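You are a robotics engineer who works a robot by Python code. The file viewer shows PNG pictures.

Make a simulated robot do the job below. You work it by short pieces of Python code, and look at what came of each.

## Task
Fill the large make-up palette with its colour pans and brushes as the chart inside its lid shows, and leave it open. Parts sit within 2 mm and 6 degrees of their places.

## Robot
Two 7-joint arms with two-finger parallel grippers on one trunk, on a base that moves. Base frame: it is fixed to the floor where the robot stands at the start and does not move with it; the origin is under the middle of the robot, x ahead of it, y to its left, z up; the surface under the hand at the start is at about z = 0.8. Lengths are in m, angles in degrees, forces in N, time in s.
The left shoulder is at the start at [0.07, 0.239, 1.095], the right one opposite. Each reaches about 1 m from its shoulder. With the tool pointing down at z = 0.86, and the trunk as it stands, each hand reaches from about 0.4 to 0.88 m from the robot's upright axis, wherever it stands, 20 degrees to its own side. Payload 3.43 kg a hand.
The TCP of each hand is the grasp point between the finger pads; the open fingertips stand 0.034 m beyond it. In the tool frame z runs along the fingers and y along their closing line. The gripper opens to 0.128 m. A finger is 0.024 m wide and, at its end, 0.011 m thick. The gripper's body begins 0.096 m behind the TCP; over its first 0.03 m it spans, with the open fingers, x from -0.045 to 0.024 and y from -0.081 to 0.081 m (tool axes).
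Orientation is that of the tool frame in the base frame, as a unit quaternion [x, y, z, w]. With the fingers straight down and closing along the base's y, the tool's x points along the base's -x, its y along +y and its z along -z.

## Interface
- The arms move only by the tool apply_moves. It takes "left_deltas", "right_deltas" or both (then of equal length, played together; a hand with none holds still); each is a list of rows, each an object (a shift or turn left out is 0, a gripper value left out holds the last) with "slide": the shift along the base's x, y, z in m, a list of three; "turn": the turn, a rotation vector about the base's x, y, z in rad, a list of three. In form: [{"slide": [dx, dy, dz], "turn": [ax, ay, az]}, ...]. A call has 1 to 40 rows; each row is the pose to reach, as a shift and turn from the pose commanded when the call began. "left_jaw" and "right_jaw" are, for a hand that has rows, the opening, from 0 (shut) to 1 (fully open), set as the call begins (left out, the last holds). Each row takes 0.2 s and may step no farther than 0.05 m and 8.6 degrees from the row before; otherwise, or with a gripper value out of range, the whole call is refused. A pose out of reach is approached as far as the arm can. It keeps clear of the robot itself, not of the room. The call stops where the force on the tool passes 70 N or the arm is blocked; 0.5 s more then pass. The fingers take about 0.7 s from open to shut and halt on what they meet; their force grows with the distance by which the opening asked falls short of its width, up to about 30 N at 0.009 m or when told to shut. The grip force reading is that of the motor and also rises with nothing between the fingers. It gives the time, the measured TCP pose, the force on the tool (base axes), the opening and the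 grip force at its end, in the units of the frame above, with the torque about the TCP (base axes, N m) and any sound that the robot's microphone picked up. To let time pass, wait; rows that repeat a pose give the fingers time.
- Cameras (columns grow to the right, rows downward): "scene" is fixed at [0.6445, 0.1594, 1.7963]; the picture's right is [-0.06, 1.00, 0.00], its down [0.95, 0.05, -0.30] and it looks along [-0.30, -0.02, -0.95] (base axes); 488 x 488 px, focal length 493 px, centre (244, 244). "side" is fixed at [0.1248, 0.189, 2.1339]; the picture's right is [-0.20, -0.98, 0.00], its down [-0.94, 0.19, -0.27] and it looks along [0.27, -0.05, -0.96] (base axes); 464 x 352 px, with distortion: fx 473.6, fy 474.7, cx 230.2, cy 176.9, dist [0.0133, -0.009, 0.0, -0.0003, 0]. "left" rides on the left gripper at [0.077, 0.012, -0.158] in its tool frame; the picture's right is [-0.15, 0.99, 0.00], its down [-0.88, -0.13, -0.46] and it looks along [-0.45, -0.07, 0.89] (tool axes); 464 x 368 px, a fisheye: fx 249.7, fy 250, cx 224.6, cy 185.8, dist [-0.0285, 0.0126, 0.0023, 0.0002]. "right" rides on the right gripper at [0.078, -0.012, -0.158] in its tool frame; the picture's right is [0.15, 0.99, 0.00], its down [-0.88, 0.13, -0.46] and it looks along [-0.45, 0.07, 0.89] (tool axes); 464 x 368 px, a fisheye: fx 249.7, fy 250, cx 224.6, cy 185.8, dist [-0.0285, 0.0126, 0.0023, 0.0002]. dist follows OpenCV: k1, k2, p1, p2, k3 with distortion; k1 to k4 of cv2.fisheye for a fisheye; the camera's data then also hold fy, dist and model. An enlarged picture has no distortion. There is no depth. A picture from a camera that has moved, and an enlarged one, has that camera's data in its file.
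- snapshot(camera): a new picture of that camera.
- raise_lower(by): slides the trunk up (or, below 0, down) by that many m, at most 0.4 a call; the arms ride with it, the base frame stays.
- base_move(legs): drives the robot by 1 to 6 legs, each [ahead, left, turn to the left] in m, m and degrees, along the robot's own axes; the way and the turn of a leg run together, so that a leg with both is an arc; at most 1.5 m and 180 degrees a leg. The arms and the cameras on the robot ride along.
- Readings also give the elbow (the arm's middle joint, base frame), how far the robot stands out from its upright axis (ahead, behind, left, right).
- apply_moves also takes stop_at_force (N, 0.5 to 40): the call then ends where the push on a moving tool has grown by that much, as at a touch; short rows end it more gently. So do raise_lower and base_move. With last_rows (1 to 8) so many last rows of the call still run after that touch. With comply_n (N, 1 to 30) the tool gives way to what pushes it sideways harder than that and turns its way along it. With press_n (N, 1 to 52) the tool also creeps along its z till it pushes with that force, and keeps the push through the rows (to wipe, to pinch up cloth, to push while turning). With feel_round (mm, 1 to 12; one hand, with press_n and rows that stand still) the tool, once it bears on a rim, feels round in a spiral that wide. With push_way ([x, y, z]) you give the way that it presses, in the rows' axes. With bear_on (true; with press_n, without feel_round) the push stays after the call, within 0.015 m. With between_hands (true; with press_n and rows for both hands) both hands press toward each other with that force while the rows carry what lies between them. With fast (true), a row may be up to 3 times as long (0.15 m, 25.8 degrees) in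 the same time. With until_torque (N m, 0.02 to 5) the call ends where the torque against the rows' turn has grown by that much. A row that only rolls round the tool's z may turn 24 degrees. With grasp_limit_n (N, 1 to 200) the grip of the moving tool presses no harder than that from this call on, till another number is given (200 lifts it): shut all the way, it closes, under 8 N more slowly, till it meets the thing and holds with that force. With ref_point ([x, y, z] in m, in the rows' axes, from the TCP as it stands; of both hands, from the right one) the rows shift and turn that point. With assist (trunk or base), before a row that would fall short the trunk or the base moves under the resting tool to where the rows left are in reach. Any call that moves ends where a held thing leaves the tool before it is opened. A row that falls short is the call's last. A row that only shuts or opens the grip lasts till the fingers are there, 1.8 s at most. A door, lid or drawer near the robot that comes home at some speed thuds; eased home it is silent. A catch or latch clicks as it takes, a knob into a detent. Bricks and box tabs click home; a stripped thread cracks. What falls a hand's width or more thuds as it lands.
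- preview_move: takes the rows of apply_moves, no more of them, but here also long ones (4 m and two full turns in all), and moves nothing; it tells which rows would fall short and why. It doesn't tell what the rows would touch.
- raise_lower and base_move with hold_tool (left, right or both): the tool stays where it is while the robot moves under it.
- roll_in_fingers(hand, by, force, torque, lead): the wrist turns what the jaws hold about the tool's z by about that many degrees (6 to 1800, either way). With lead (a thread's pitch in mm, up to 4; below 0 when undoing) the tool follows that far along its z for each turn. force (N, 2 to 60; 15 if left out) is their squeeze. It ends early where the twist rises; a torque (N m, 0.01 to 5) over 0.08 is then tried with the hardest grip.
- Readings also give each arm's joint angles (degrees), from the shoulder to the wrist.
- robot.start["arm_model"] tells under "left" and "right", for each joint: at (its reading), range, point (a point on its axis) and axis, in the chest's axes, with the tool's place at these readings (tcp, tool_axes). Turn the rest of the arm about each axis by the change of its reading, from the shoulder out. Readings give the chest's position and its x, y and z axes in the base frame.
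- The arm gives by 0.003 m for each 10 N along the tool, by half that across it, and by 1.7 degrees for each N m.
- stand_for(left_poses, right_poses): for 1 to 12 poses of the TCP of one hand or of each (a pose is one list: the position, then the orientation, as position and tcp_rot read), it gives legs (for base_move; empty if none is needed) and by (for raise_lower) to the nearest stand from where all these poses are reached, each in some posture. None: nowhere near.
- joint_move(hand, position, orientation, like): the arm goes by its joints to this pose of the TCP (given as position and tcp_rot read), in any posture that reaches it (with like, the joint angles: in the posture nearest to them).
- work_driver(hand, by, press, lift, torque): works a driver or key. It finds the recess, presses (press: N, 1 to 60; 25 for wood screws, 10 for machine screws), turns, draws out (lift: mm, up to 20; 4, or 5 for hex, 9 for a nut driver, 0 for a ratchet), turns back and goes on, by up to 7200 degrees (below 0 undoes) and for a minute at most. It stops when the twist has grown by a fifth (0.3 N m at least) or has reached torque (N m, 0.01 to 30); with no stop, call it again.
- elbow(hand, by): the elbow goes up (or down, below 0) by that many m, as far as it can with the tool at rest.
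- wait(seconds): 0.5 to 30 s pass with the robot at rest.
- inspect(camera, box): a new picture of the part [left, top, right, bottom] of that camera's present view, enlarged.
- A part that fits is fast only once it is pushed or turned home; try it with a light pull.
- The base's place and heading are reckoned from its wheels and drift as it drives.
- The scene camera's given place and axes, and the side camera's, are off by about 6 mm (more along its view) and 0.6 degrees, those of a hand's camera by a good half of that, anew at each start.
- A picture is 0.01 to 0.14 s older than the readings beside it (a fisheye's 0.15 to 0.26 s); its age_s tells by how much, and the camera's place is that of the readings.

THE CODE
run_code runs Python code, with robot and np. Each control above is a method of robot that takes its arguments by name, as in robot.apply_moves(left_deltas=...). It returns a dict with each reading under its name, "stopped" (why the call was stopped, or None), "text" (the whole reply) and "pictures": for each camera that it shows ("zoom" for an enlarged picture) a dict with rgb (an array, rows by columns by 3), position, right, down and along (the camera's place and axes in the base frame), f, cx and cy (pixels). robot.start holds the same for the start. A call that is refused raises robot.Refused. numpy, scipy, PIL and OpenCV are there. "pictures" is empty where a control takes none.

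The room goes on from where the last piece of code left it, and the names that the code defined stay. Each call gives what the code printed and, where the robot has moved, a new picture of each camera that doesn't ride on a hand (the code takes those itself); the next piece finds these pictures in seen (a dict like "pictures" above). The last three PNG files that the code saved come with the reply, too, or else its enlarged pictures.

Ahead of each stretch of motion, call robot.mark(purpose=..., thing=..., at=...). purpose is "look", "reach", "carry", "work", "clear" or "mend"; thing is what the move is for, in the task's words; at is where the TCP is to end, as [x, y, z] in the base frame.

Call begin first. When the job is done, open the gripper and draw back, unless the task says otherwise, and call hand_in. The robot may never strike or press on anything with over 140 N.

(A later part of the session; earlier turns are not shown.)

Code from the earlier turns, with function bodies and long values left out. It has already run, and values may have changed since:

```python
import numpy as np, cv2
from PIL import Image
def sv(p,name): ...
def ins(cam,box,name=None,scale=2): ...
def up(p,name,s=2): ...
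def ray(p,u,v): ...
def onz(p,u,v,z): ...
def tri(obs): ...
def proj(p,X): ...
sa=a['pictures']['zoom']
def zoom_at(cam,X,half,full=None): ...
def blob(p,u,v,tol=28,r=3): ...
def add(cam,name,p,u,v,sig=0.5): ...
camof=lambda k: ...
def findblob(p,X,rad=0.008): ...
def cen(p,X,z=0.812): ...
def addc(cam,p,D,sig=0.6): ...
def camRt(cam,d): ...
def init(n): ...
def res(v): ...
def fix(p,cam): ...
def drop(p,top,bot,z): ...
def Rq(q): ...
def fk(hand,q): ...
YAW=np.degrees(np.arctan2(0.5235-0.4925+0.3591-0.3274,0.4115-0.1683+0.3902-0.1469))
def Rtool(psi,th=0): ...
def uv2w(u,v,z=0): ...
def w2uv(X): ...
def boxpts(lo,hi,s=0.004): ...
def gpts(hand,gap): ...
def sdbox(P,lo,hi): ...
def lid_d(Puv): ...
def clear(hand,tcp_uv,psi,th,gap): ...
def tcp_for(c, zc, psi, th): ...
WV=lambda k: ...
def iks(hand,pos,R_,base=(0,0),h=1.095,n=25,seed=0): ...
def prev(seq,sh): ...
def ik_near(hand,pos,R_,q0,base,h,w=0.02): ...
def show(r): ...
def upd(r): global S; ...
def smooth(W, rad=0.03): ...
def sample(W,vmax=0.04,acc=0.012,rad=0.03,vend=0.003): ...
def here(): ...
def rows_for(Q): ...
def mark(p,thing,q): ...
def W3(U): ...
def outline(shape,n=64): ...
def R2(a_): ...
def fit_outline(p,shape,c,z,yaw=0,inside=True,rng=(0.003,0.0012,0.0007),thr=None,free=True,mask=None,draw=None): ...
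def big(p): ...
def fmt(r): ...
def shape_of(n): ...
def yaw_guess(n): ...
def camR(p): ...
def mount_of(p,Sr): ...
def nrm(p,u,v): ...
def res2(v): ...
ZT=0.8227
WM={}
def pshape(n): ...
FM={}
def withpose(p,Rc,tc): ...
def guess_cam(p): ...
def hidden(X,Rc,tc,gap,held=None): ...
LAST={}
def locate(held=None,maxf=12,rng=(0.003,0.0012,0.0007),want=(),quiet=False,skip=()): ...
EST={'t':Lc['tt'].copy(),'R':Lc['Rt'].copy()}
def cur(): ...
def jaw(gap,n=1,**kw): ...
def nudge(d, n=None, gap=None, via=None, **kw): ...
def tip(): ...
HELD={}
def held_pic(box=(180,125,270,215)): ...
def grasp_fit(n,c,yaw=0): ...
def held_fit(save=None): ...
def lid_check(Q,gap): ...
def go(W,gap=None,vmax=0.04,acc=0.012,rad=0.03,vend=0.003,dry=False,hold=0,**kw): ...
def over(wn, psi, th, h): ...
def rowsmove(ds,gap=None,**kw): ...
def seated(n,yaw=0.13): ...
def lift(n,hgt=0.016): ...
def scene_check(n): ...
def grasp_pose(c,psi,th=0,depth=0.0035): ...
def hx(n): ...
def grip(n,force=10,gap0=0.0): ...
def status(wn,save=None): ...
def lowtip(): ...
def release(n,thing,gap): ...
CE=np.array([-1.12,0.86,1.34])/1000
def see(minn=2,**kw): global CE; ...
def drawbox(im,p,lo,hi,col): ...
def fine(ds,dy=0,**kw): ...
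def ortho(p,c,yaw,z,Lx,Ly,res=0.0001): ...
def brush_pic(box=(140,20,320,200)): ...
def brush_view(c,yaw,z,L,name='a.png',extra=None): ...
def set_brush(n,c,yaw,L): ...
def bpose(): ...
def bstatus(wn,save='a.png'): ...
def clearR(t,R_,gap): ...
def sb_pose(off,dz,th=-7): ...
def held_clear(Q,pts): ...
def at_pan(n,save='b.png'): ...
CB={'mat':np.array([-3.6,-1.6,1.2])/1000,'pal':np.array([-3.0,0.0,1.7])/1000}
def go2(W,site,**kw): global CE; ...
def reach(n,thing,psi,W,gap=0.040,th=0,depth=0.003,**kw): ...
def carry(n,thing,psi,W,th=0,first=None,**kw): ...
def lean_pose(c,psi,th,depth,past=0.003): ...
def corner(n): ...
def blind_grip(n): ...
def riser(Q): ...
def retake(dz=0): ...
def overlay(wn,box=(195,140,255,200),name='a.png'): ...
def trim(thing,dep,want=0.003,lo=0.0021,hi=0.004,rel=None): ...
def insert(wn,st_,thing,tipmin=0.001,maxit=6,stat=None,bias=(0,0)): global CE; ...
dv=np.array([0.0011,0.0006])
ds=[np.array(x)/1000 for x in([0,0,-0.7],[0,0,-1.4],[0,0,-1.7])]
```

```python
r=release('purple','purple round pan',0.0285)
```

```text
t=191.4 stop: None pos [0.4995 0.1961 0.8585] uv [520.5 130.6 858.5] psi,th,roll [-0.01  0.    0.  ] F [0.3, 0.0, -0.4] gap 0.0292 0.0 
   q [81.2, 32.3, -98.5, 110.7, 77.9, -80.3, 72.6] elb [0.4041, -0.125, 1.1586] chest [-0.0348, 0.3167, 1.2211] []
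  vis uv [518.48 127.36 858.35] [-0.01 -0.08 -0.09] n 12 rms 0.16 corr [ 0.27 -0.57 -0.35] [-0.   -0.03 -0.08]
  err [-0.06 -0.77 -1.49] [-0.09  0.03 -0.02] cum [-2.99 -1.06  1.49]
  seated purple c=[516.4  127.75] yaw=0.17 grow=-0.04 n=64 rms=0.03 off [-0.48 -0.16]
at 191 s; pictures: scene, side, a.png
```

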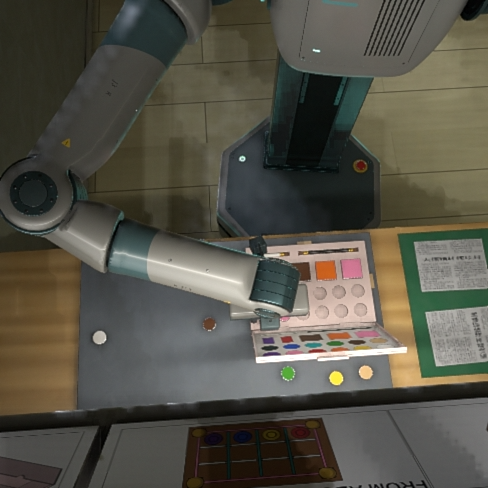

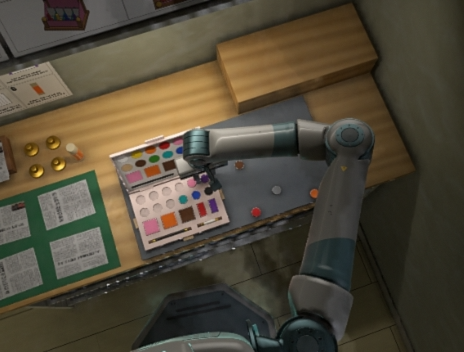

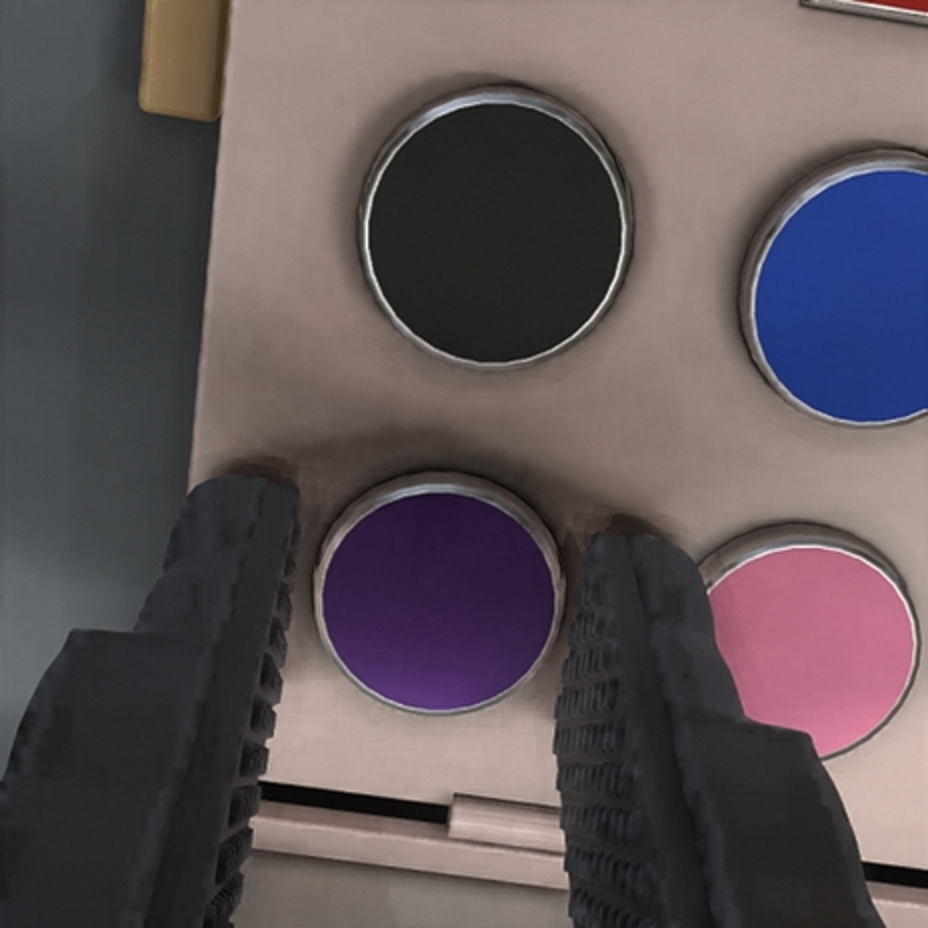

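```python
def refresh():
    for n,r in LAST['fits'].items():
        if n[:2]=='s_' and r['n']>55 and np.linalg.norm(r['c']-FM[n]['c'])>0.00025 and np.linalg.norm(r['c']-w2uv(LAST['tc'])[:2])<0.1:
            print('  refreshed',n,((r['c']-FM[n]['c'])*1000).round(2)); FM[n]['c']=r['c'].copy()
refresh()
LF={}
def status(wn,save=None):
    see(held=hx(HELD['n']),skip=('w_'+wn,)); r=held_fit(save); X=w2uv(EST['t']+EST['R']@HELD['T']); LF.update(r)
    d=WM[wn]-r['c']; dy=((0.13-r['yaw']+45)%90-45) if wn[-1] in 'SR' else 0; b=X[2]-0.008-ZT
    print('  >> to well',(d*1000).round(2),'yaw %.2f bottom %.2f'%(dy,b*1000)); return d,dy,b
def insert_round(wn,st_,thing,tipmin=0.003,maxit=6):
    global CE
    d,dy,b=st_; hist=[CB['pal'][:2].copy()]; g0=LF['grow']
    for it in range(maxit+1):
        if LF['n']<50 or abs(LF['grow']-g0)>0.00016: print('  TILTED'); return False
        goal=max(min(b-(lowtip()-tipmin),-0.002),-0.003)
        if b<-0.0011: print('  IN, bottom %.2f tip %.2f'%(b*1000,lowtip()*1000)); return True
        if it==maxit: return False
        e=np.linalg.norm(d); hist+=[CE[:2].copy()]*3
        de=d+np.clip(CE[:2]-np.mean(hist,0),-0.0008,0.0008)*(1 if it==0 else 0.5); zc=np.clip(0.6*(CE[2]-CB['pal'][2]),-0.001,0.0007)
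        if b<-0.0005 and e<0.00065:
            D=np.r_[0.4*d,goal-b+min(zc,0)]; ds=[D*0.5,D]; kw=dict(stop_at_force=4)
        elif e>0.00042 or b>0.0026:
            D=np.r_[de,0.0011-b+zc]; D[2]=0 if abs(D[2])<0.0005 else D[2]; ds=[D*s for s in(0.55,0.92,1,1)]; kw={}
        else:
            dz=goal-b+zc; n=max(2,int(np.ceil(abs(dz)/0.001))); ds=[np.r_[0.6*d,dz*(i+1)/n] for i in range(n)]; kw=dict(stop_at_force=2.5)
        mark('carry',thing,here()[:3]+ds[-1]); r=fine(ds,0,**kw)
        d,dy,b=status(wn)
        if r['stopped']: CE[2]=CB['pal'][2]-0.0015
def release(n,thing,gap):
    mark('clear',thing,here()); jaw(gap); see(held=hx(n),skip=('w_'+n,)); refresh(); q,r=seated(n); up(q,'a.png'); return r
CB['pal'][:]=[-0.0023,0.0002,0.0027]; CB['mat'][:]=[-0.003,-0.0015,0.0022]
lift('purple round pan')
r,rel,dep=reach('red','red round pan',0,[])
```

```text
t=192.6 stop: None pos [0.5003 0.1982 0.8734] uv [521.5 132.6 873.4] psi,th,roll [-0.01  0.    0.  ] F [-0.1, 1.1, 0.0] gap 0.0292 0.0 
   q [82.7, 32.3, -98.4, 111.0, 79.5, -80.7, 72.7] elb [0.4071, -0.1235, 1.1733] chest [-0.0349, 0.3175, 1.2221] []
  scene red (array([ 0.05, -2.31]), 12)
  rows 10 lid clearance [18.4 38.1]
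t=195.9 stop: None pos [0.3729 0.0736 0.8497] uv [379.2  25.3 849.7] psi,th,roll [ 0.11 -0.15  0.56] F [0.3, 0.4, 0.3] gap 0.04 0.1 
   q [78.2, 54.3, -102.4, 134.9, 69.2, -79.1, 75.9] elb [0.3002, -0.2509, 1.1586] chest [-0.0352, 0.3168, 1.2226] []
  vis uv [376.38  20.5  850.42] [ 0.   -0.05  0.48] n 4 rms 0.06 corr [-1.98 -0.44  0.62] [ 0.05  0.01 -0.03]
  err [-1.16  0.78 -0.08] [0.49 0.01 0.  ] cum [-4.16 -0.72  2.12]
  pan c=[377.61  19.73] yaw=-0.01 grow=-0.02 n=64 rms=0.02 rel tip [ 1.2  -1.05] depth 3.09
at 196 s; pictures: scene, side, b.png
```

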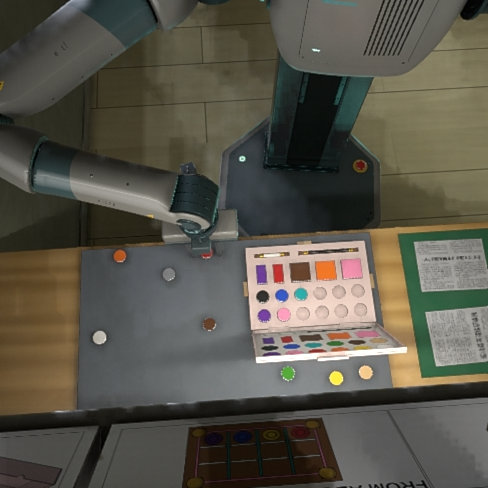

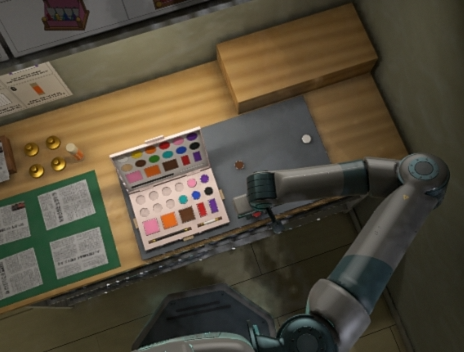

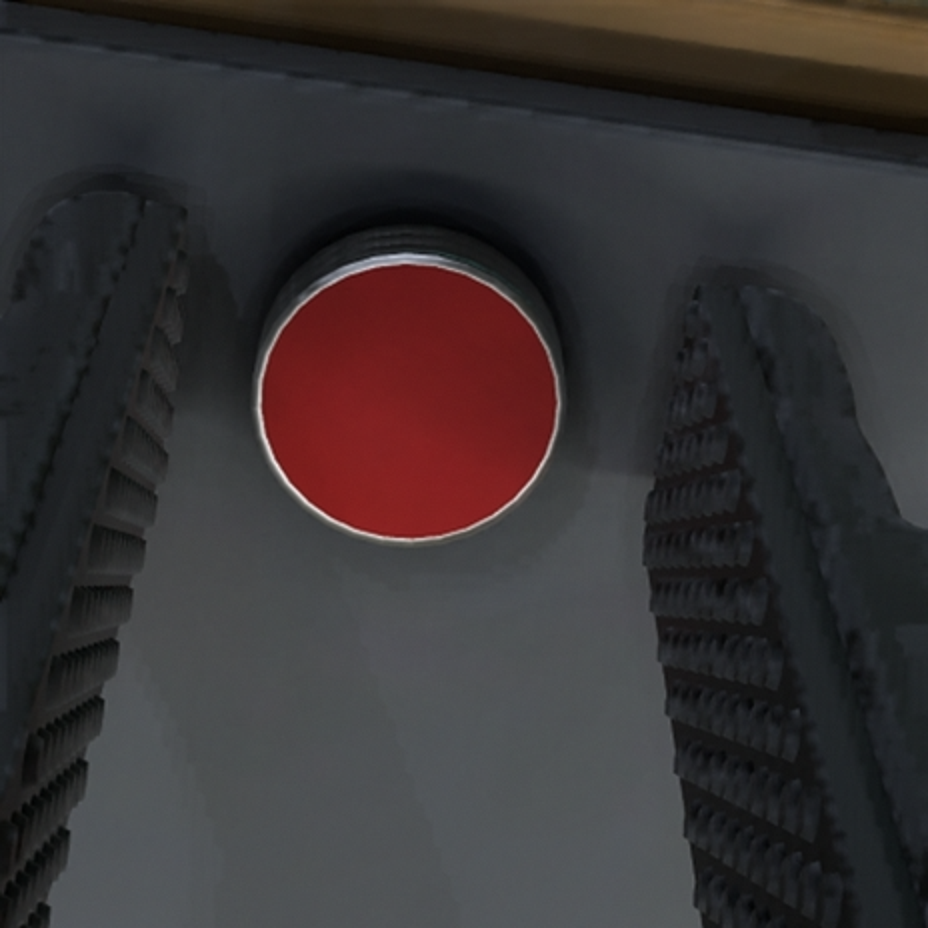

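```python
r=grip('red',force=16); print('depth',(0.034-HELD['T'][2])*1000)
st_=carry('red','red round pan',0,[])
ok=insert_round('red',st_,'red round pan'); print(ok); overlay('red',name='b.png')
```

```text
t=197.1 stop: None pos [0.3729 0.0732 0.8491] uv [379.2  24.9 849.1] psi,th,roll [ 0.22 -0.49  0.43] F [-1.2, -0.4, 1.1] gap 0.0245 14.0 
   q [78.1, 54.4, -102.4, 135.0, 68.7, -79.0, 76.0] elb [0.3007, -0.2556, 1.159] chest [-0.0353, 0.3168, 1.2226] []
  vis uv [376.06  20.58 850.38] [ 0.03 -0.35  0.47] n 3 rms 0.07 corr [-0.53  0.42  0.22] [-0.06  0.01 -0.13]
  err [-0.32  0.08 -0.04] [ 0.02 -0.3   0.03] cum [-4.48 -0.64  2.08]
  held c=[378.11  20.75] yaw=0.04 grow=0.05 n=64 rms=0.05 tool [-1.86 -0.07 30.89] dyaw 0.01
depth 3.1075274680692524
  rows 12 lid clearance [18.4 37.9]
t=200.3 stop: None pos [0.4845 0.2719 0.8625] uv [515.3 207.7 862.5] psi,th,roll [-0.01 -0.1  -0.24] F [0.4, 0.9, 0.0] gap 0.0245 13.5 
   q [80.9, 22.9, -97.9, 108.8, 77.8, -82.1, 80.0] elb [0.4349, -0.0601, 1.1562] chest [-0.0346, 0.3182, 1.2239] []
  vis uv [513.95 204.26 863.04] [ 0.06 -0.16 -0.22] n 12 rms 0.08 corr [ 0.53  1.23 -0.22] [-0.02 -0.01  0.08]
  err [-0.86  0.17 -0.76] [-0.2  -0.19  0.06] cum [-3.16  0.37  1.94]
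  held c=[515.87 204.04] yaw=0.06 grow=0.05 n=64 rms=0.03 shift in hand [-0.03 -0.02] bottom over tray 1.45
  >> to well [ 0.81 -0.03] yaw 0.00 bottom 1.45
  move [ 0.59  0.01 -0.8 ]  F [-0.8, 0.1, -0.1] gap 0.0245
  vis uv [515.15 204.33 861.74] [ 0.04 -0.21 -0.28] n 12 rms 0.09 corr [ 0.23 -0.58 -0.41] [-0.01 -0.   -0.07]
  err [ 0.6   0.06 -0.49] [-0.05 -0.05 -0.02] cum [-2.56  0.43  1.45]
  held c=[517.09 204.08] yaw=0.06 grow=0.06 n=64 rms=0.02 shift in hand [-0.03 -0.02] bottom over tray 0.16
  >> to well [-0.41 -0.07] yaw 0.00 bottom 0.16
  move [-0.25 -0.04 -2.91]  F [-0.2, 0.3, 0.8] gap 0.0245
  vis uv [515.2  204.22 859.84] [ 0.05 -0.07 -0.27] n 12 rms 0.08 corr [ 0.31  0.58 -0.63] [-0.03 -0.01 -0.17]
  err [ 0.3  -0.07  1.  ] [-0.01  0.13  0.  ] cum [-2.26  0.36  2.46]
  held c=[517.07 203.98] yaw=0.06 grow=0.05 n=64 rms=0.03 shift in hand [-0.03 -0.02] bottom over tray -1.75
  >> to well [-0.39  0.04] yaw 0.00 bottom -1.75
  IN, bottom -1.75 tip 3.13
True
at 202 s; pictures: scene, side, a.png, b.png
```

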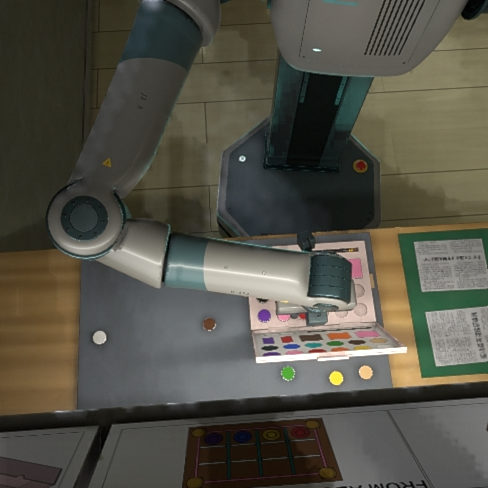

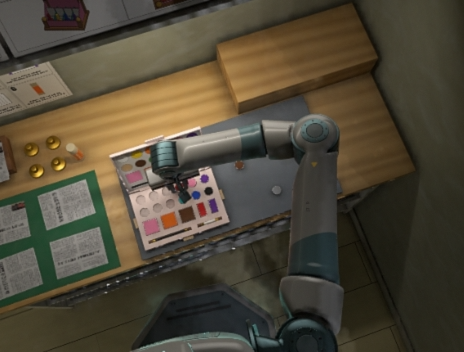

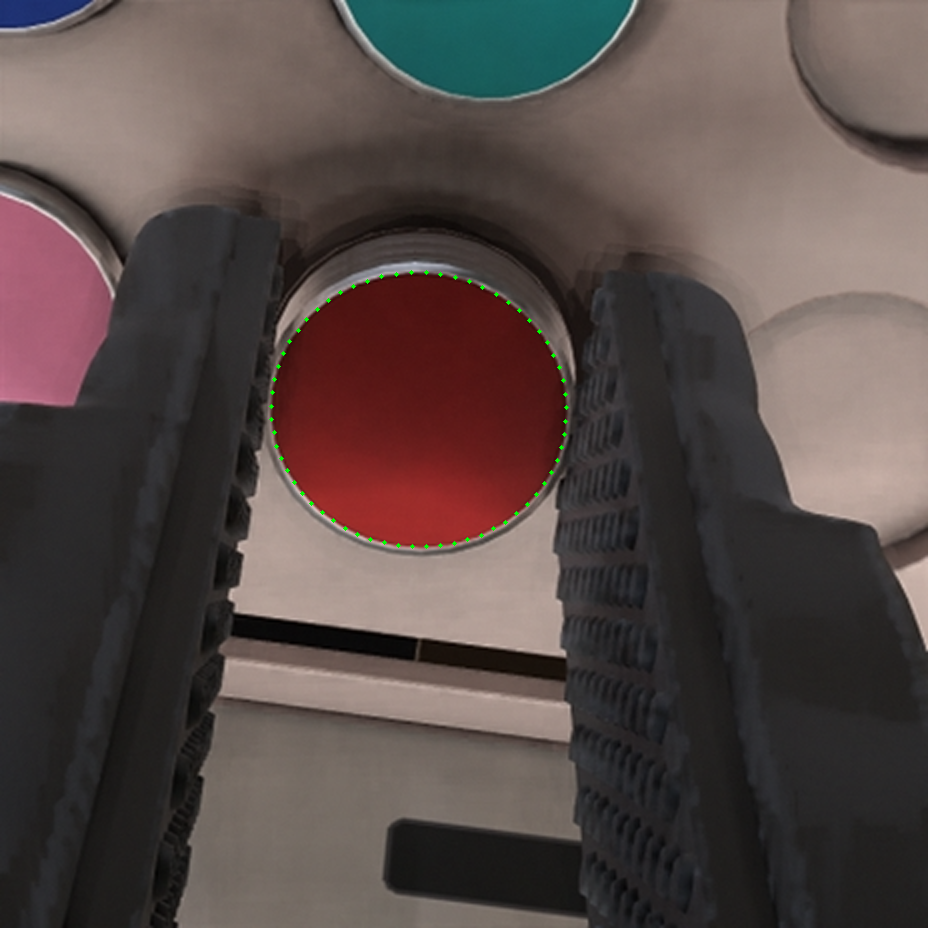

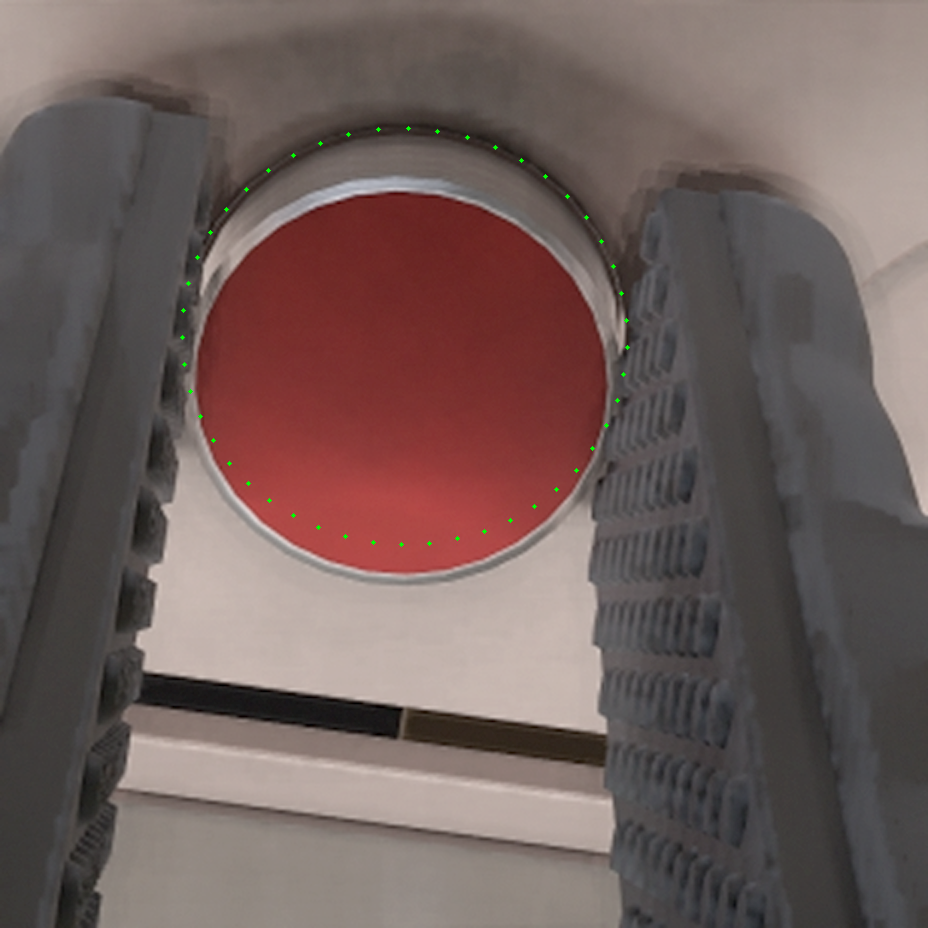

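```python
r=release('red','red round pan',0.0281); assert r['n']>50 and abs(r['grow'])<0.00013
e_,q_,el=ik_near('right',uv2w(*FM['p_orange']['c'],0.85),Rtool(YAW),np.array([79,71,-99,117,78,-74,40.]),(-0.04,0.316),1.22); print(q_.round(0),w2uv(el))
lift('red round pan')
r,rel,dep=reach('orange','orange round pan',0,[])
```

```text
t=203.2 stop: None pos [0.4854 0.272  0.8591] uv [516.2 207.7 859.1] psi,th,roll [-0.   -0.2  -0.47] F [0.7, 0.8, 1.7] gap 0.0285 0.0 
   q [80.5, 22.6, -98.1, 108.2, 77.6, -82.0, 79.8] elb [0.434, -0.0591, 1.1516] chest [-0.0348, 0.3182, 1.2239] []
  vis uv [514.75 205.37 858.97] [ 0.3   0.03 -0.45] n 12 rms 0.27 corr [ 0.12 -0.1   0.83] [-0.02  0.    0.19]
  err [-0.45  1.15 -0.87] [-0.18  0.08  0.25] cum [-2.71  1.51  1.59]
  refreshed s_teal [ 0.25 -0.49]
  refreshed s_brownS [ 0.01 -0.59]
  refreshed s_redR [0.07 0.28]
  seated red c=[517.01 204.27] yaw=0.13 grow=-0.05 n=64 rms=0.03 off [0.34 0.26]
[  78.   76. -100.  124.   75.  -74.   42.] [ 0.1127 -0.35    1.1868]
t=204.4 stop: None pos [0.4871 0.2715 0.8753] uv [517.8 207.  875.3] psi,th,roll [ 0.11  0.02 -0.34] F [0.2, -0.4, -0.7] gap 0.0285 0.0 
   q [81.7, 22.9, -97.0, 108.9, 79.1, -83.1, 79.8] elb [0.4347, -0.0627, 1.161] chest [-0.0346, 0.3181, 1.2239] []
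  scene orange (array([0.81, 0.28]), 10)
  rows 15 lid clearance [22.1 41.5]
t=208.4 stop: None pos [ 0.3937 -0.1011  0.8501] uv [ 377.5 -150.6  850.1] psi,th,roll [-0.35  0.2   0.47] F [-0.4, -0.5, -1.0] gap 0.0397 0.0 
   q [79.6, 75.9, -101.8, 123.9, 75.6, -73.3, 43.5] elb [0.162, -0.3296, 1.1921] chest [-0.0361, 0.3168, 1.2214] []
  vis uv [ 374.08 -157.16  850.68] [-0.35  0.29  0.33] n 2 rms 0.01 corr [-1.61 -1.7   0.33] [-0.    0.    0.05]
  err [-0.51 -0.47  0.18] [ 0.29  0.33 -0.35] cum [-3.51 -1.97  2.38]
  pan c=[ 374.57 -156.74] yaw=0.01 grow=-0.03 n=64 rms=0.02 rel tip [0.65 0.23] depth 2.88
at 208 s; pictures: scene, side, a.png, b.png
```

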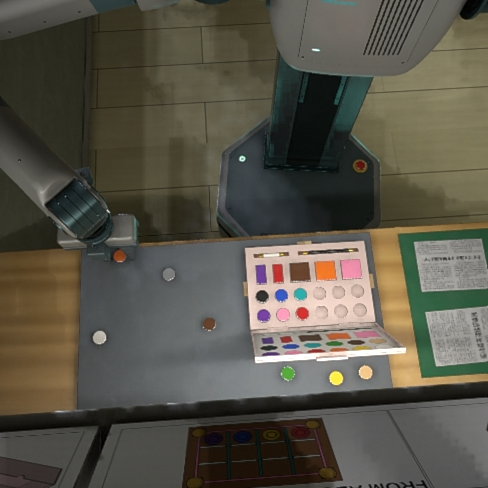

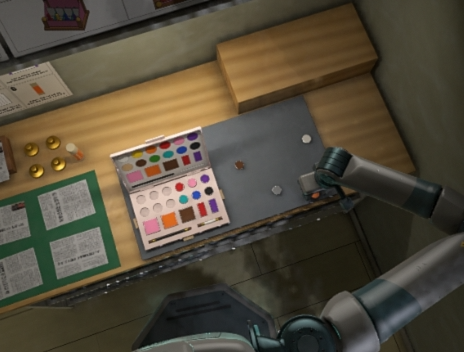

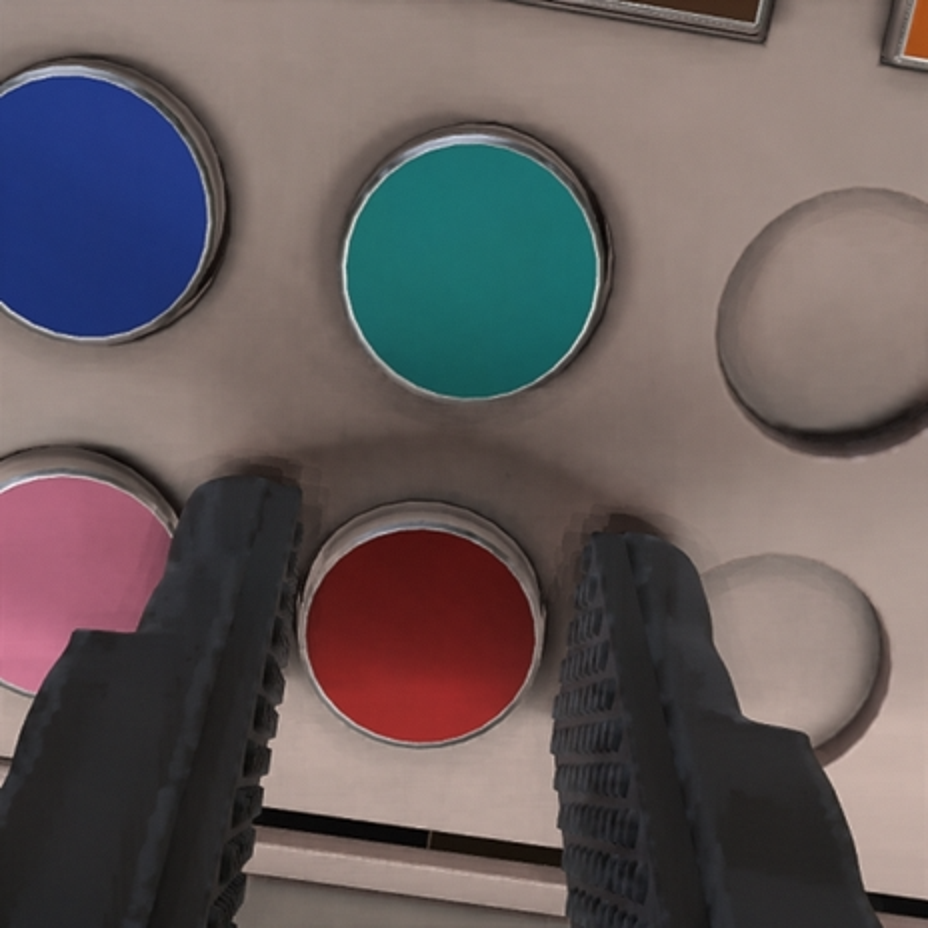

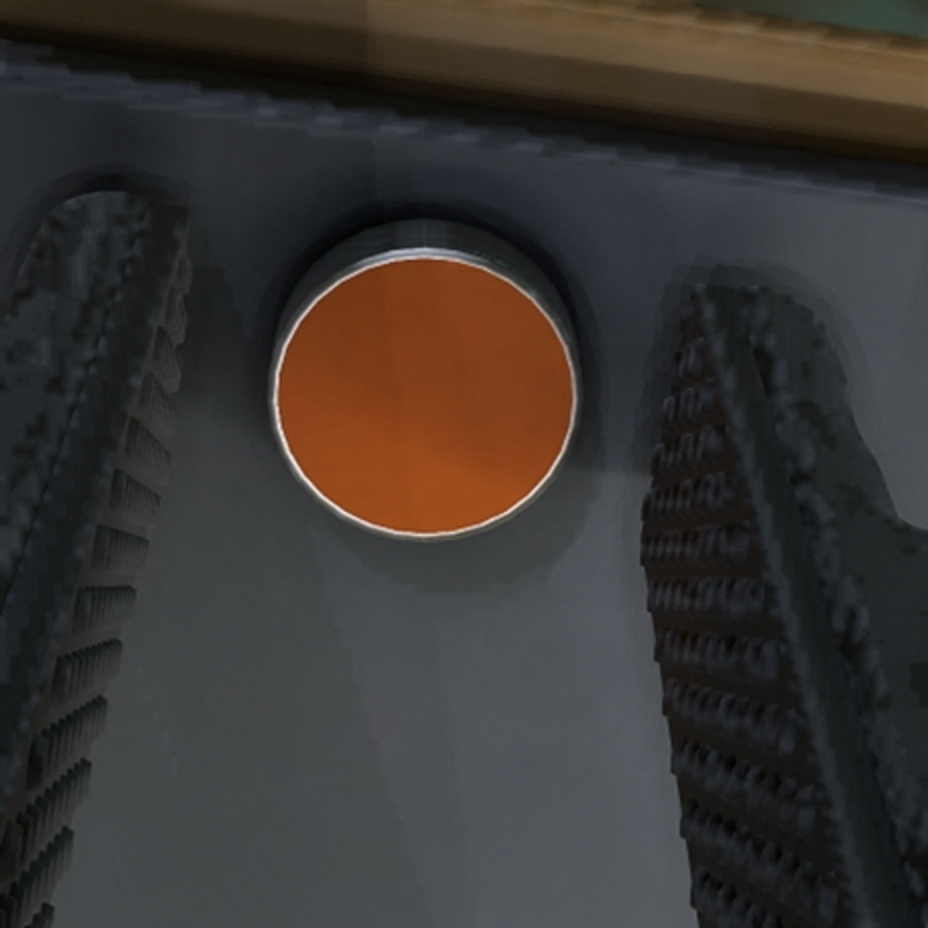

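```python
def scene_pal():
    A_=fix(robot.inspect(camera='scene',box=[243,236,333,326])['pictures']['zoom'],'scene'); B_2=fix(robot.inspect(camera='scene',box=[290,234,380,324])['pictures']['zoom'],'scene'); out={}
    for n,f in FM.items():
        if n[:2] in('w_','s_'):
            p=A_ if f['c'][1]<0.22 else B_2; r=fit_outline(p,f['shape'],f['c'],f['z'],f['yaw'],f['inside'],rng=(0.004,0.0015,0.0008)); out[n]=r
            print(n,fmt(r),'vs well',((r['c']-WM0[n[2:]])*1000).round(2))
    return out
WM0={k:v.copy() for k,v in WM.items()}
o=scene_pal(); p=ins('scene',[235,230,415,410],'a.png')
Image.fromarray(np.hstack([sa['rgb'],p['rgb']])).resize((1464,732)).save('b.png')
```

```text
w_orange c=[516.65 240.76] yaw=0.16 grow=-0.09 n=64 rms=0.07 vs well [ 0.06 -1.28]
w_yellow c=[516.74 278.82] yaw=0.13 grow=-0.10 n=62 rms=0.06 vs well [ 0.26 -1.26]
w_white c=[516.79 316.87] yaw=0.17 grow=-0.09 n=64 rms=0.06 vs well [ 0.4  -1.23]
w_green c=[478.59 240.89] yaw=0.14 grow=-0.11 n=64 rms=0.07 vs well [ 0.06 -1.06]
w_brown c=[478.66 278.91] yaw=0.14 grow=-0.11 n=64 rms=0.06 vs well [ 0.25 -1.1 ]
w_tan c=[478.74 316.97] yaw=0.13 grow=-0.09 n=64 rms=0.07 vs well [ 0.43 -1.09]
s_blue c=[478.21 164.44] yaw=-0.04 grow=-0.06 n=61 rms=0.10 vs well [-0.48 -1.46]
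s_brownS c=[432.68 206.12] yaw=0.09 grow=0.36 n=48 rms=0.11 vs well [-0.8  -0.71]
s_pinkS c=[433.6  309.99] yaw=-0.02 grow=0.10 n=60 rms=0.09 vs well [ 0.34 -0.98]
s_orangeS c=[433.62 257.81] yaw=-0.08 grow=0.11 n=63 rms=0.11 vs well [ 0.24 -1.06]
s_teal c=[478.41 202.49] yaw=0.02 grow=-0.03 n=60 rms=0.11 vs well [-0.19 -1.45]
s_black c=[477.94 126.39] yaw=-0.01 grow=-0.12 n=64 rms=0.06 vs well [-0.87 -1.48]
s_pink c=[516.39 164.97] yaw=-0.00 grow=0.10 n=50 rms=0.10 vs well [-0.39 -1.01]
s_purpleR c=[432.82 127.55] yaw=-0.26 grow=-0.02 n=54 rms=0.13 vs well [-0.83 -1.23]
s_redR c=[433.32 161.75] yaw=-0.24 grow=-0.06 n=56 rms=0.13 vs well [-0.25 -1.03]
s_purple c=[516.07 126.38] yaw=-0.03 grow=-0.09 n=55 rms=0.09 vs well [-0.81 -1.54]
s_red c=[516.96 202.91] yaw=0.01 grow=-0.15 n=63 rms=0.07 vs well [ 0.28 -1.11]
at 208 s; pictures: a.png, b.png
```

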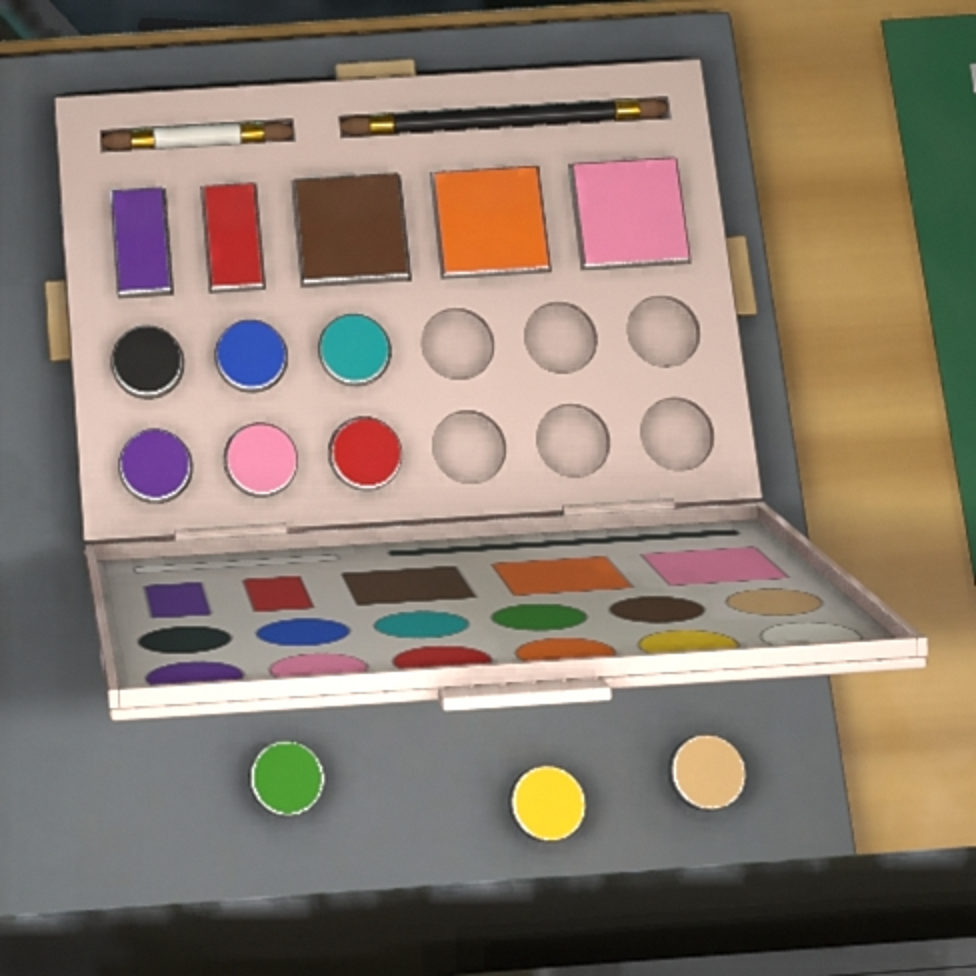

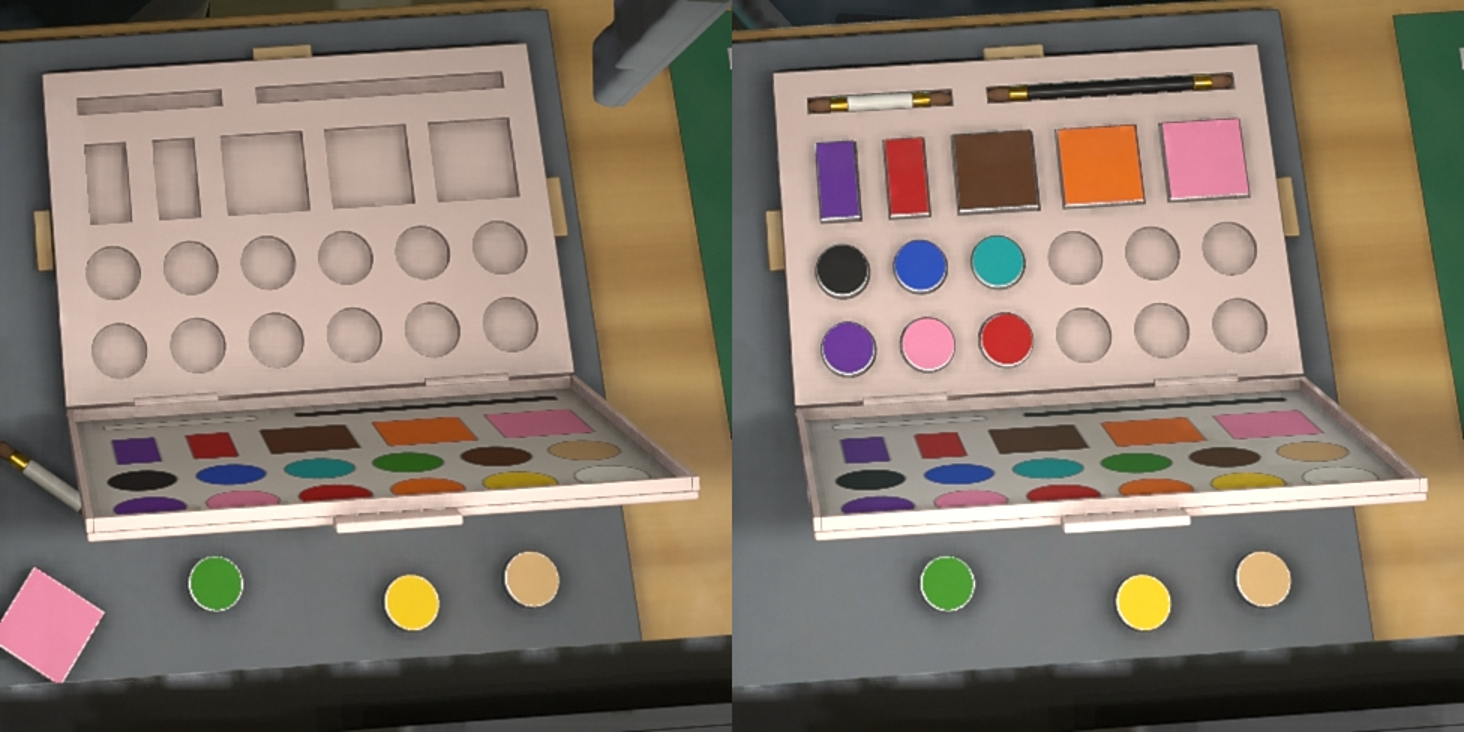

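```python
def apply_scene(o):
    ws=[n for n in o if n[:2]=='w_']
    if len(ws)>=2:
        A_=np.array([WM0[n[2:]] for n in ws]);B_2=np.array([o[n]['c'] for n in ws]); a0=A_-A_.mean(0); b0=B_2-B_2.mean(0)
        an=np.degrees(np.arctan2((a0[:,0]*b0[:,1]-a0[:,1]*b0[:,0]).sum(),(a0*b0).sum())); print('palette turn',an)
        for n in WM: WM[n]=(WM0[n]-A_.mean(0))@R2(an).T+B_2.mean(0)
    for n,r in o.items():
        if n[:2]=='w_': FM[n]['c']=WM[n[2:]].copy()
        elif r is not None and r['n']>=45: FM[n]['c']=r['c'].copy(); FM[n]['yaw']=r['yaw'] if n[-1] in'SR' else 0
apply_scene(o); CB['pal'][1]-=0.0
r=grip('orange',force=16); print('depth',(0.034-HELD['T'][2])*1000)
st_=carry('orange','orange round pan',0,[[0.45,0.1,0.893,0,0]])
ok=insert_round('orange',st_,'orange round pan',tipmin=0.0035); print(ok); overlay('orange',name='b.png')
```

```text
palette turn -0.264286475636198
t=209.3 stop: None pos [ 0.3934 -0.1016  0.8497] uv [ 377.2 -151.1  849.7] psi,th,roll [-0.35  0.19  0.59] F [0.2, -0.2, 1.5] gap 0.0248 13.7 
   q [79.5, 76.0, -101.8, 123.9, 75.5, -73.1, 43.4] elb [0.1633, -0.3334, 1.1896] chest [-0.0363, 0.3167, 1.2214] []
  vis uv [ 374.73 -155.58  849.6 ] [-0.39  0.29  0.44] n 1 rms 0.00 corr [-0.27 -0.21 -0.28] [-0.  0.  0.]
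  held c=[ 374.86 -156.99] yaw=-0.01 grow=0.00 n=64 rms=0.02 tool [-0.93 -0.01 31.17] dyaw 0.34
depth 2.8265523476060754
  rows 17 lid clearance [16.9 36.4]
t=213.5 stop: None pos [0.4817 0.31   0.8636] uv [517.4 245.9 863.6] psi,th,roll [-0.01 -0.34 -0.02] F [-0.4, -0.6, -0.1] gap 0.0248 14.3 
   q [80.6, 18.1, -97.4, 106.3, 77.9, -82.7, 82.3] elb [0.444, -0.0229, 1.1517] chest [-0.0353, 0.3179, 1.2232] []
  vis uv [516.05 242.37 863.04] [-0.   -0.24 -0.24] n 12 rms 0.19 corr [-0.09  2.22  0.6 ] [ 0.   -0.03 -0.04]
  err [ 0.33  1.58 -1.03] [-0.21 -0.27 -0.  ] cum [-1.97  1.78  1.67]
  held c=[517.09 242.14] yaw=0.36 grow=0.04 n=64 rms=0.03 shift in hand [-0.03 -0.09] bottom over tray 1.17
  >> to well [-0.43 -1.36] yaw 0.00 bottom 1.17
  move [-0.35 -0.96 -0.69]  F [-0.2, 0.2, -0.4] gap 0.0248
  vis uv [514.57 239.54 863.11] [-0.03 -0.32 -0.22] n 12 rms 0.19 corr [-0.19  1.12 -1.01] [-0.05 -0.02 -0.06]
  err [-1.13 -1.86  0.76] [ 0.03 -0.08 -0.03] cum [-3.1  -0.08  2.43]
  held c=[515.65 239.33] yaw=0.32 grow=0.04 n=64 rms=0.03 shift in hand [-0.02 -0.09] bottom over tray 1.24
  >> to well [1.   1.45] yaw 0.00 bottom 1.24
  move [0.7  1.05 0.  ]  F [-0.2, 0.0, 0.6] gap 0.0248
  vis uv [515.49 239.67 863.11] [-0.04 -0.24 -0.28] n 12 rms 0.19 corr [ 0.05 -0.9  -0.13] [ 0.01 -0.02 -0.08]
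  err [ 0.22 -0.93  0.  ] [-0.07  0.07 -0.01] cum [-2.87 -1.01  2.43]
  held c=[516.53 239.41] yaw=0.31 grow=0.04 n=64 rms=0.03 shift in hand [-0.02 -0.1 ] bottom over tray 1.24
  >> to well [0.12 1.37] yaw 0.00 bottom 1.24
  move [-0.01  0.97  0.  ]  F [0.5, 0.8, 0.2] gap 0.0248
  vis uv [516.6  240.94 862.53] [-0.01 -0.3  -0.12] n 12 rms 0.20 corr [ 0.95 -2.27 -1.  ] [-0.05 -0.03 -0.07]
  err [ 1.12  0.31 -0.58] [ 0.17 -0.05  0.03] cum [-1.76 -0.7   1.85]
  held c=[517.68 240.78] yaw=0.33 grow=0.04 n=64 rms=0.03 shift in hand [-0.02 -0.09] bottom over tray 0.66
  >> to well [-1.02 -0.  ] yaw 0.00 bottom 0.66
  move [-0.69 -0.36  0.  ]  F [-0.1, 0.3, -0.2] gap 0.0248
  vis uv [515.61 240.84 862.59] [-0.02 -0.21 -0.22] n 12 rms 0.19 corr [-0.13 -0.5   0.87] [-0.03 -0.03 -0.08]
  err [-0.3   0.25  0.06] [-0.11  0.08 -0.01] cum [-2.05 -0.45  1.91]
  held c=[516.63 240.62] yaw=0.33 grow=0.03 n=64 rms=0.03 shift in hand [-0.03 -0.09] bottom over tray 0.72
  >> to well [0.02 0.16] yaw 0.00 bottom 0.72
  move [ 0.01  0.1  -3.2 ]  F [0.7, 1.0, -0.1] gap 0.0248
  vis uv [515.45 240.58 861.06] [-0.   -0.31 -0.18] n 12 rms 0.19 corr [-0.8  -0.03  1.26] [-0.07 -0.03  0.02]
  err [-0.18 -0.36  1.67] [ 0.05 -0.1   0.02] cum [-2.23 -0.81  3.58]
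  held c=[516.53 240.38] yaw=0.34 grow=0.04 n=64 rms=0.03 shift in hand [-0.02 -0.09] bottom over tray -0.81
  >> to well [0.12 0.4 ] yaw 0.00 bottom -0.81
  move [ 0.05  0.16 -1.19]  F [-0.4, 0.2, -1.1] gap 0.0248
  vis uv [515.58 241.14 858.14] [-0.01 -0.33 -0.29] n 12 rms 0.18 corr [-0.64  0.04 -0.78] [ 0.01 -0.01 -0.  ]
  err [ 0.08  0.4  -1.73] [-0.1  -0.03 -0.01] cum [-2.15 -0.41  1.85]
  held c=[516.66 240.88] yaw=0.33 grow=0.04 n=64 rms=0.03 shift in hand [-0.02 -0.09] bottom over tray -3.73
  >> to well [-0.01 -0.1 ] yaw 0.00 bottom -3.73
  IN, bottom -3.73 tip 1.37
True
at 219 s; pictures: scene, side, a.png, b.png
```

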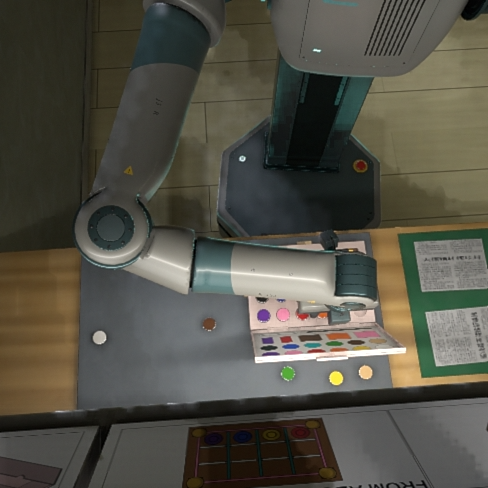

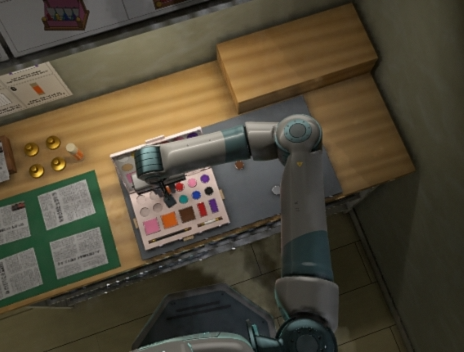

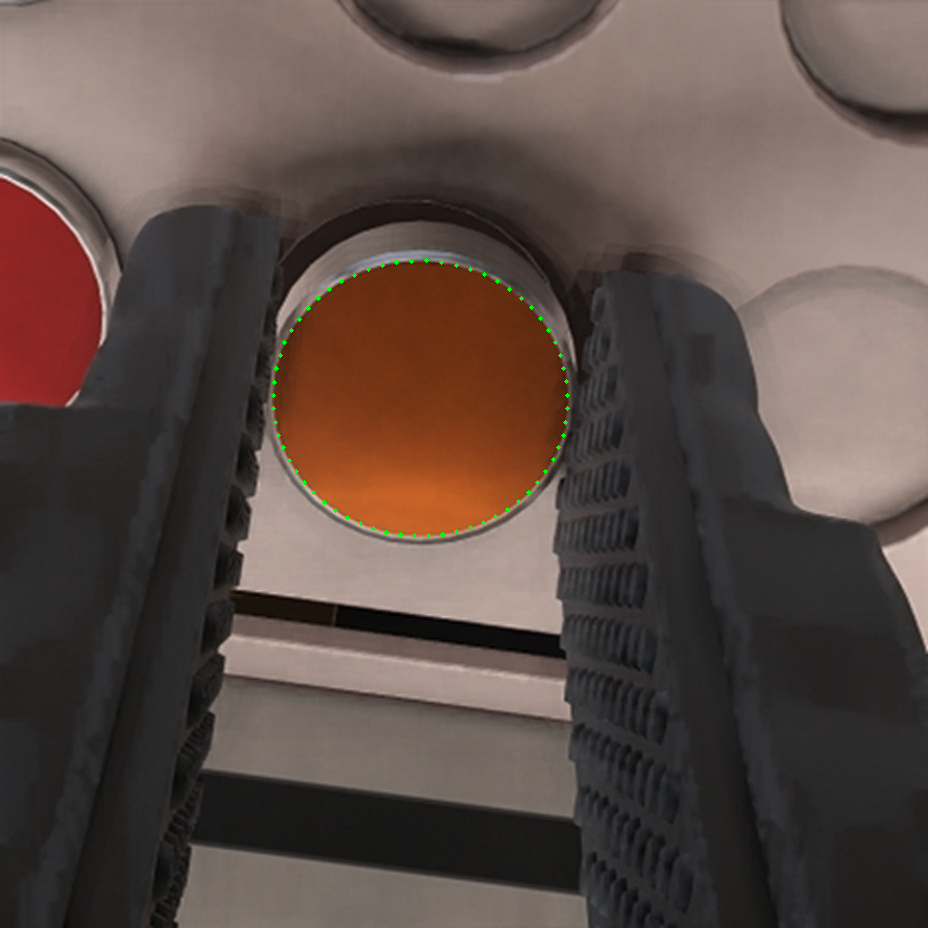

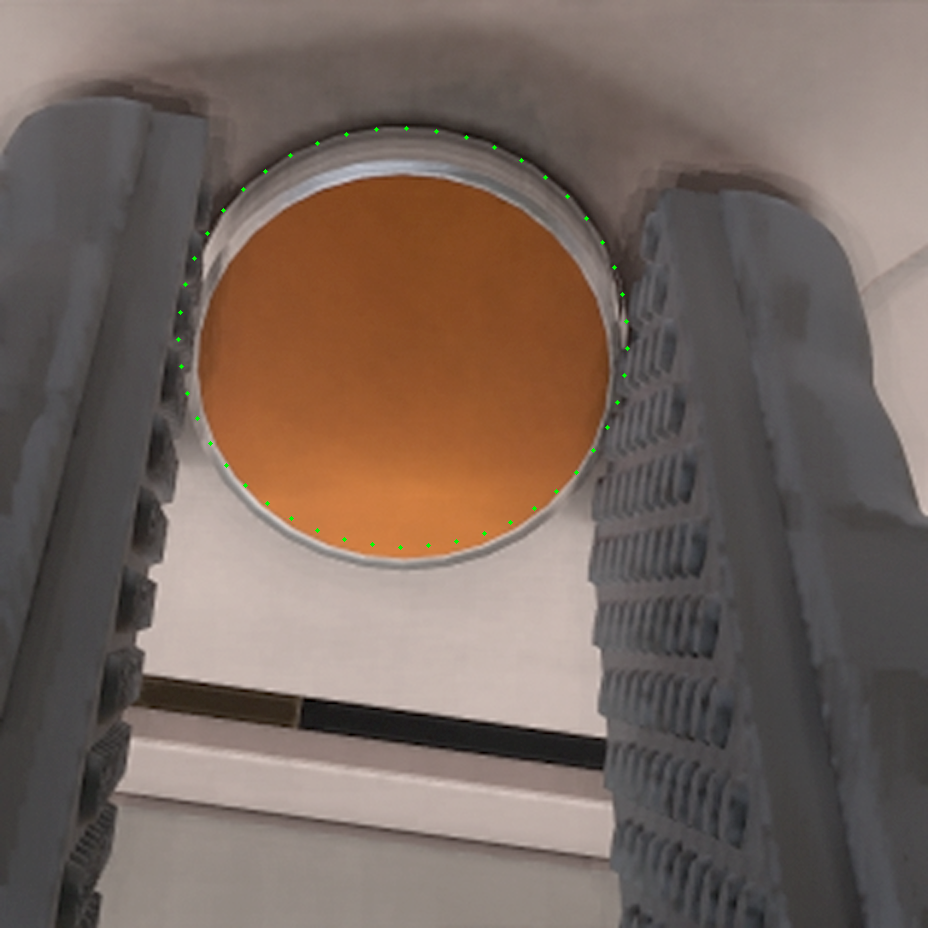

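```python
import inspect as _i
print(here())
```

```text
[ 0.5156  0.2411  0.8581 -0.0147 -0.3317]
at 219 s; pictures: none, as the robot has not moved
```

```python
r=release('orange','orange round pan',0.0280); print(r)
```

```text
t=220.2 stop: None pos [0.4811 0.3098 0.8576] uv [516.8 245.8 857.6] psi,th,roll [-0.01 -0.22 -0.13] F [-0.3, 0.2, 1.2] gap 0.0278 0.1 
   q [80.1, 18.0, -97.5, 106.1, 77.4, -82.6, 82.2] elb [0.4411, -0.023, 1.1474] chest [-0.0354, 0.3181, 1.2232] []
  vis uv [515.43 240.78 858.15] [ 0.01 -0.27 -0.29] n 12 rms 0.18 corr [-0.39  0.05 -0.78] [ 0.01 -0.01  0.04]
  err [-0.14 -0.35  0.01] [-0.01  0.07  0.03] cum [-2.3  -0.76  1.86]
  refreshed s_brownS [ 0.35 -0.4 ]
  seated orange c=[516.12 240.69] yaw=0.15 grow=-0.06 n=64 rms=0.03 off [-0.53 -0.09]
{'c': array([0.5161, 0.2407]), 'yaw': np.float64(0.14901235104988275), 'grow': np.float64(-5.784210032472868e-05), 'n': 64, 'rms': 0.028249360298361392, 'z': 0.8265}
at 220 s; pictures: scene, side, a.png
```

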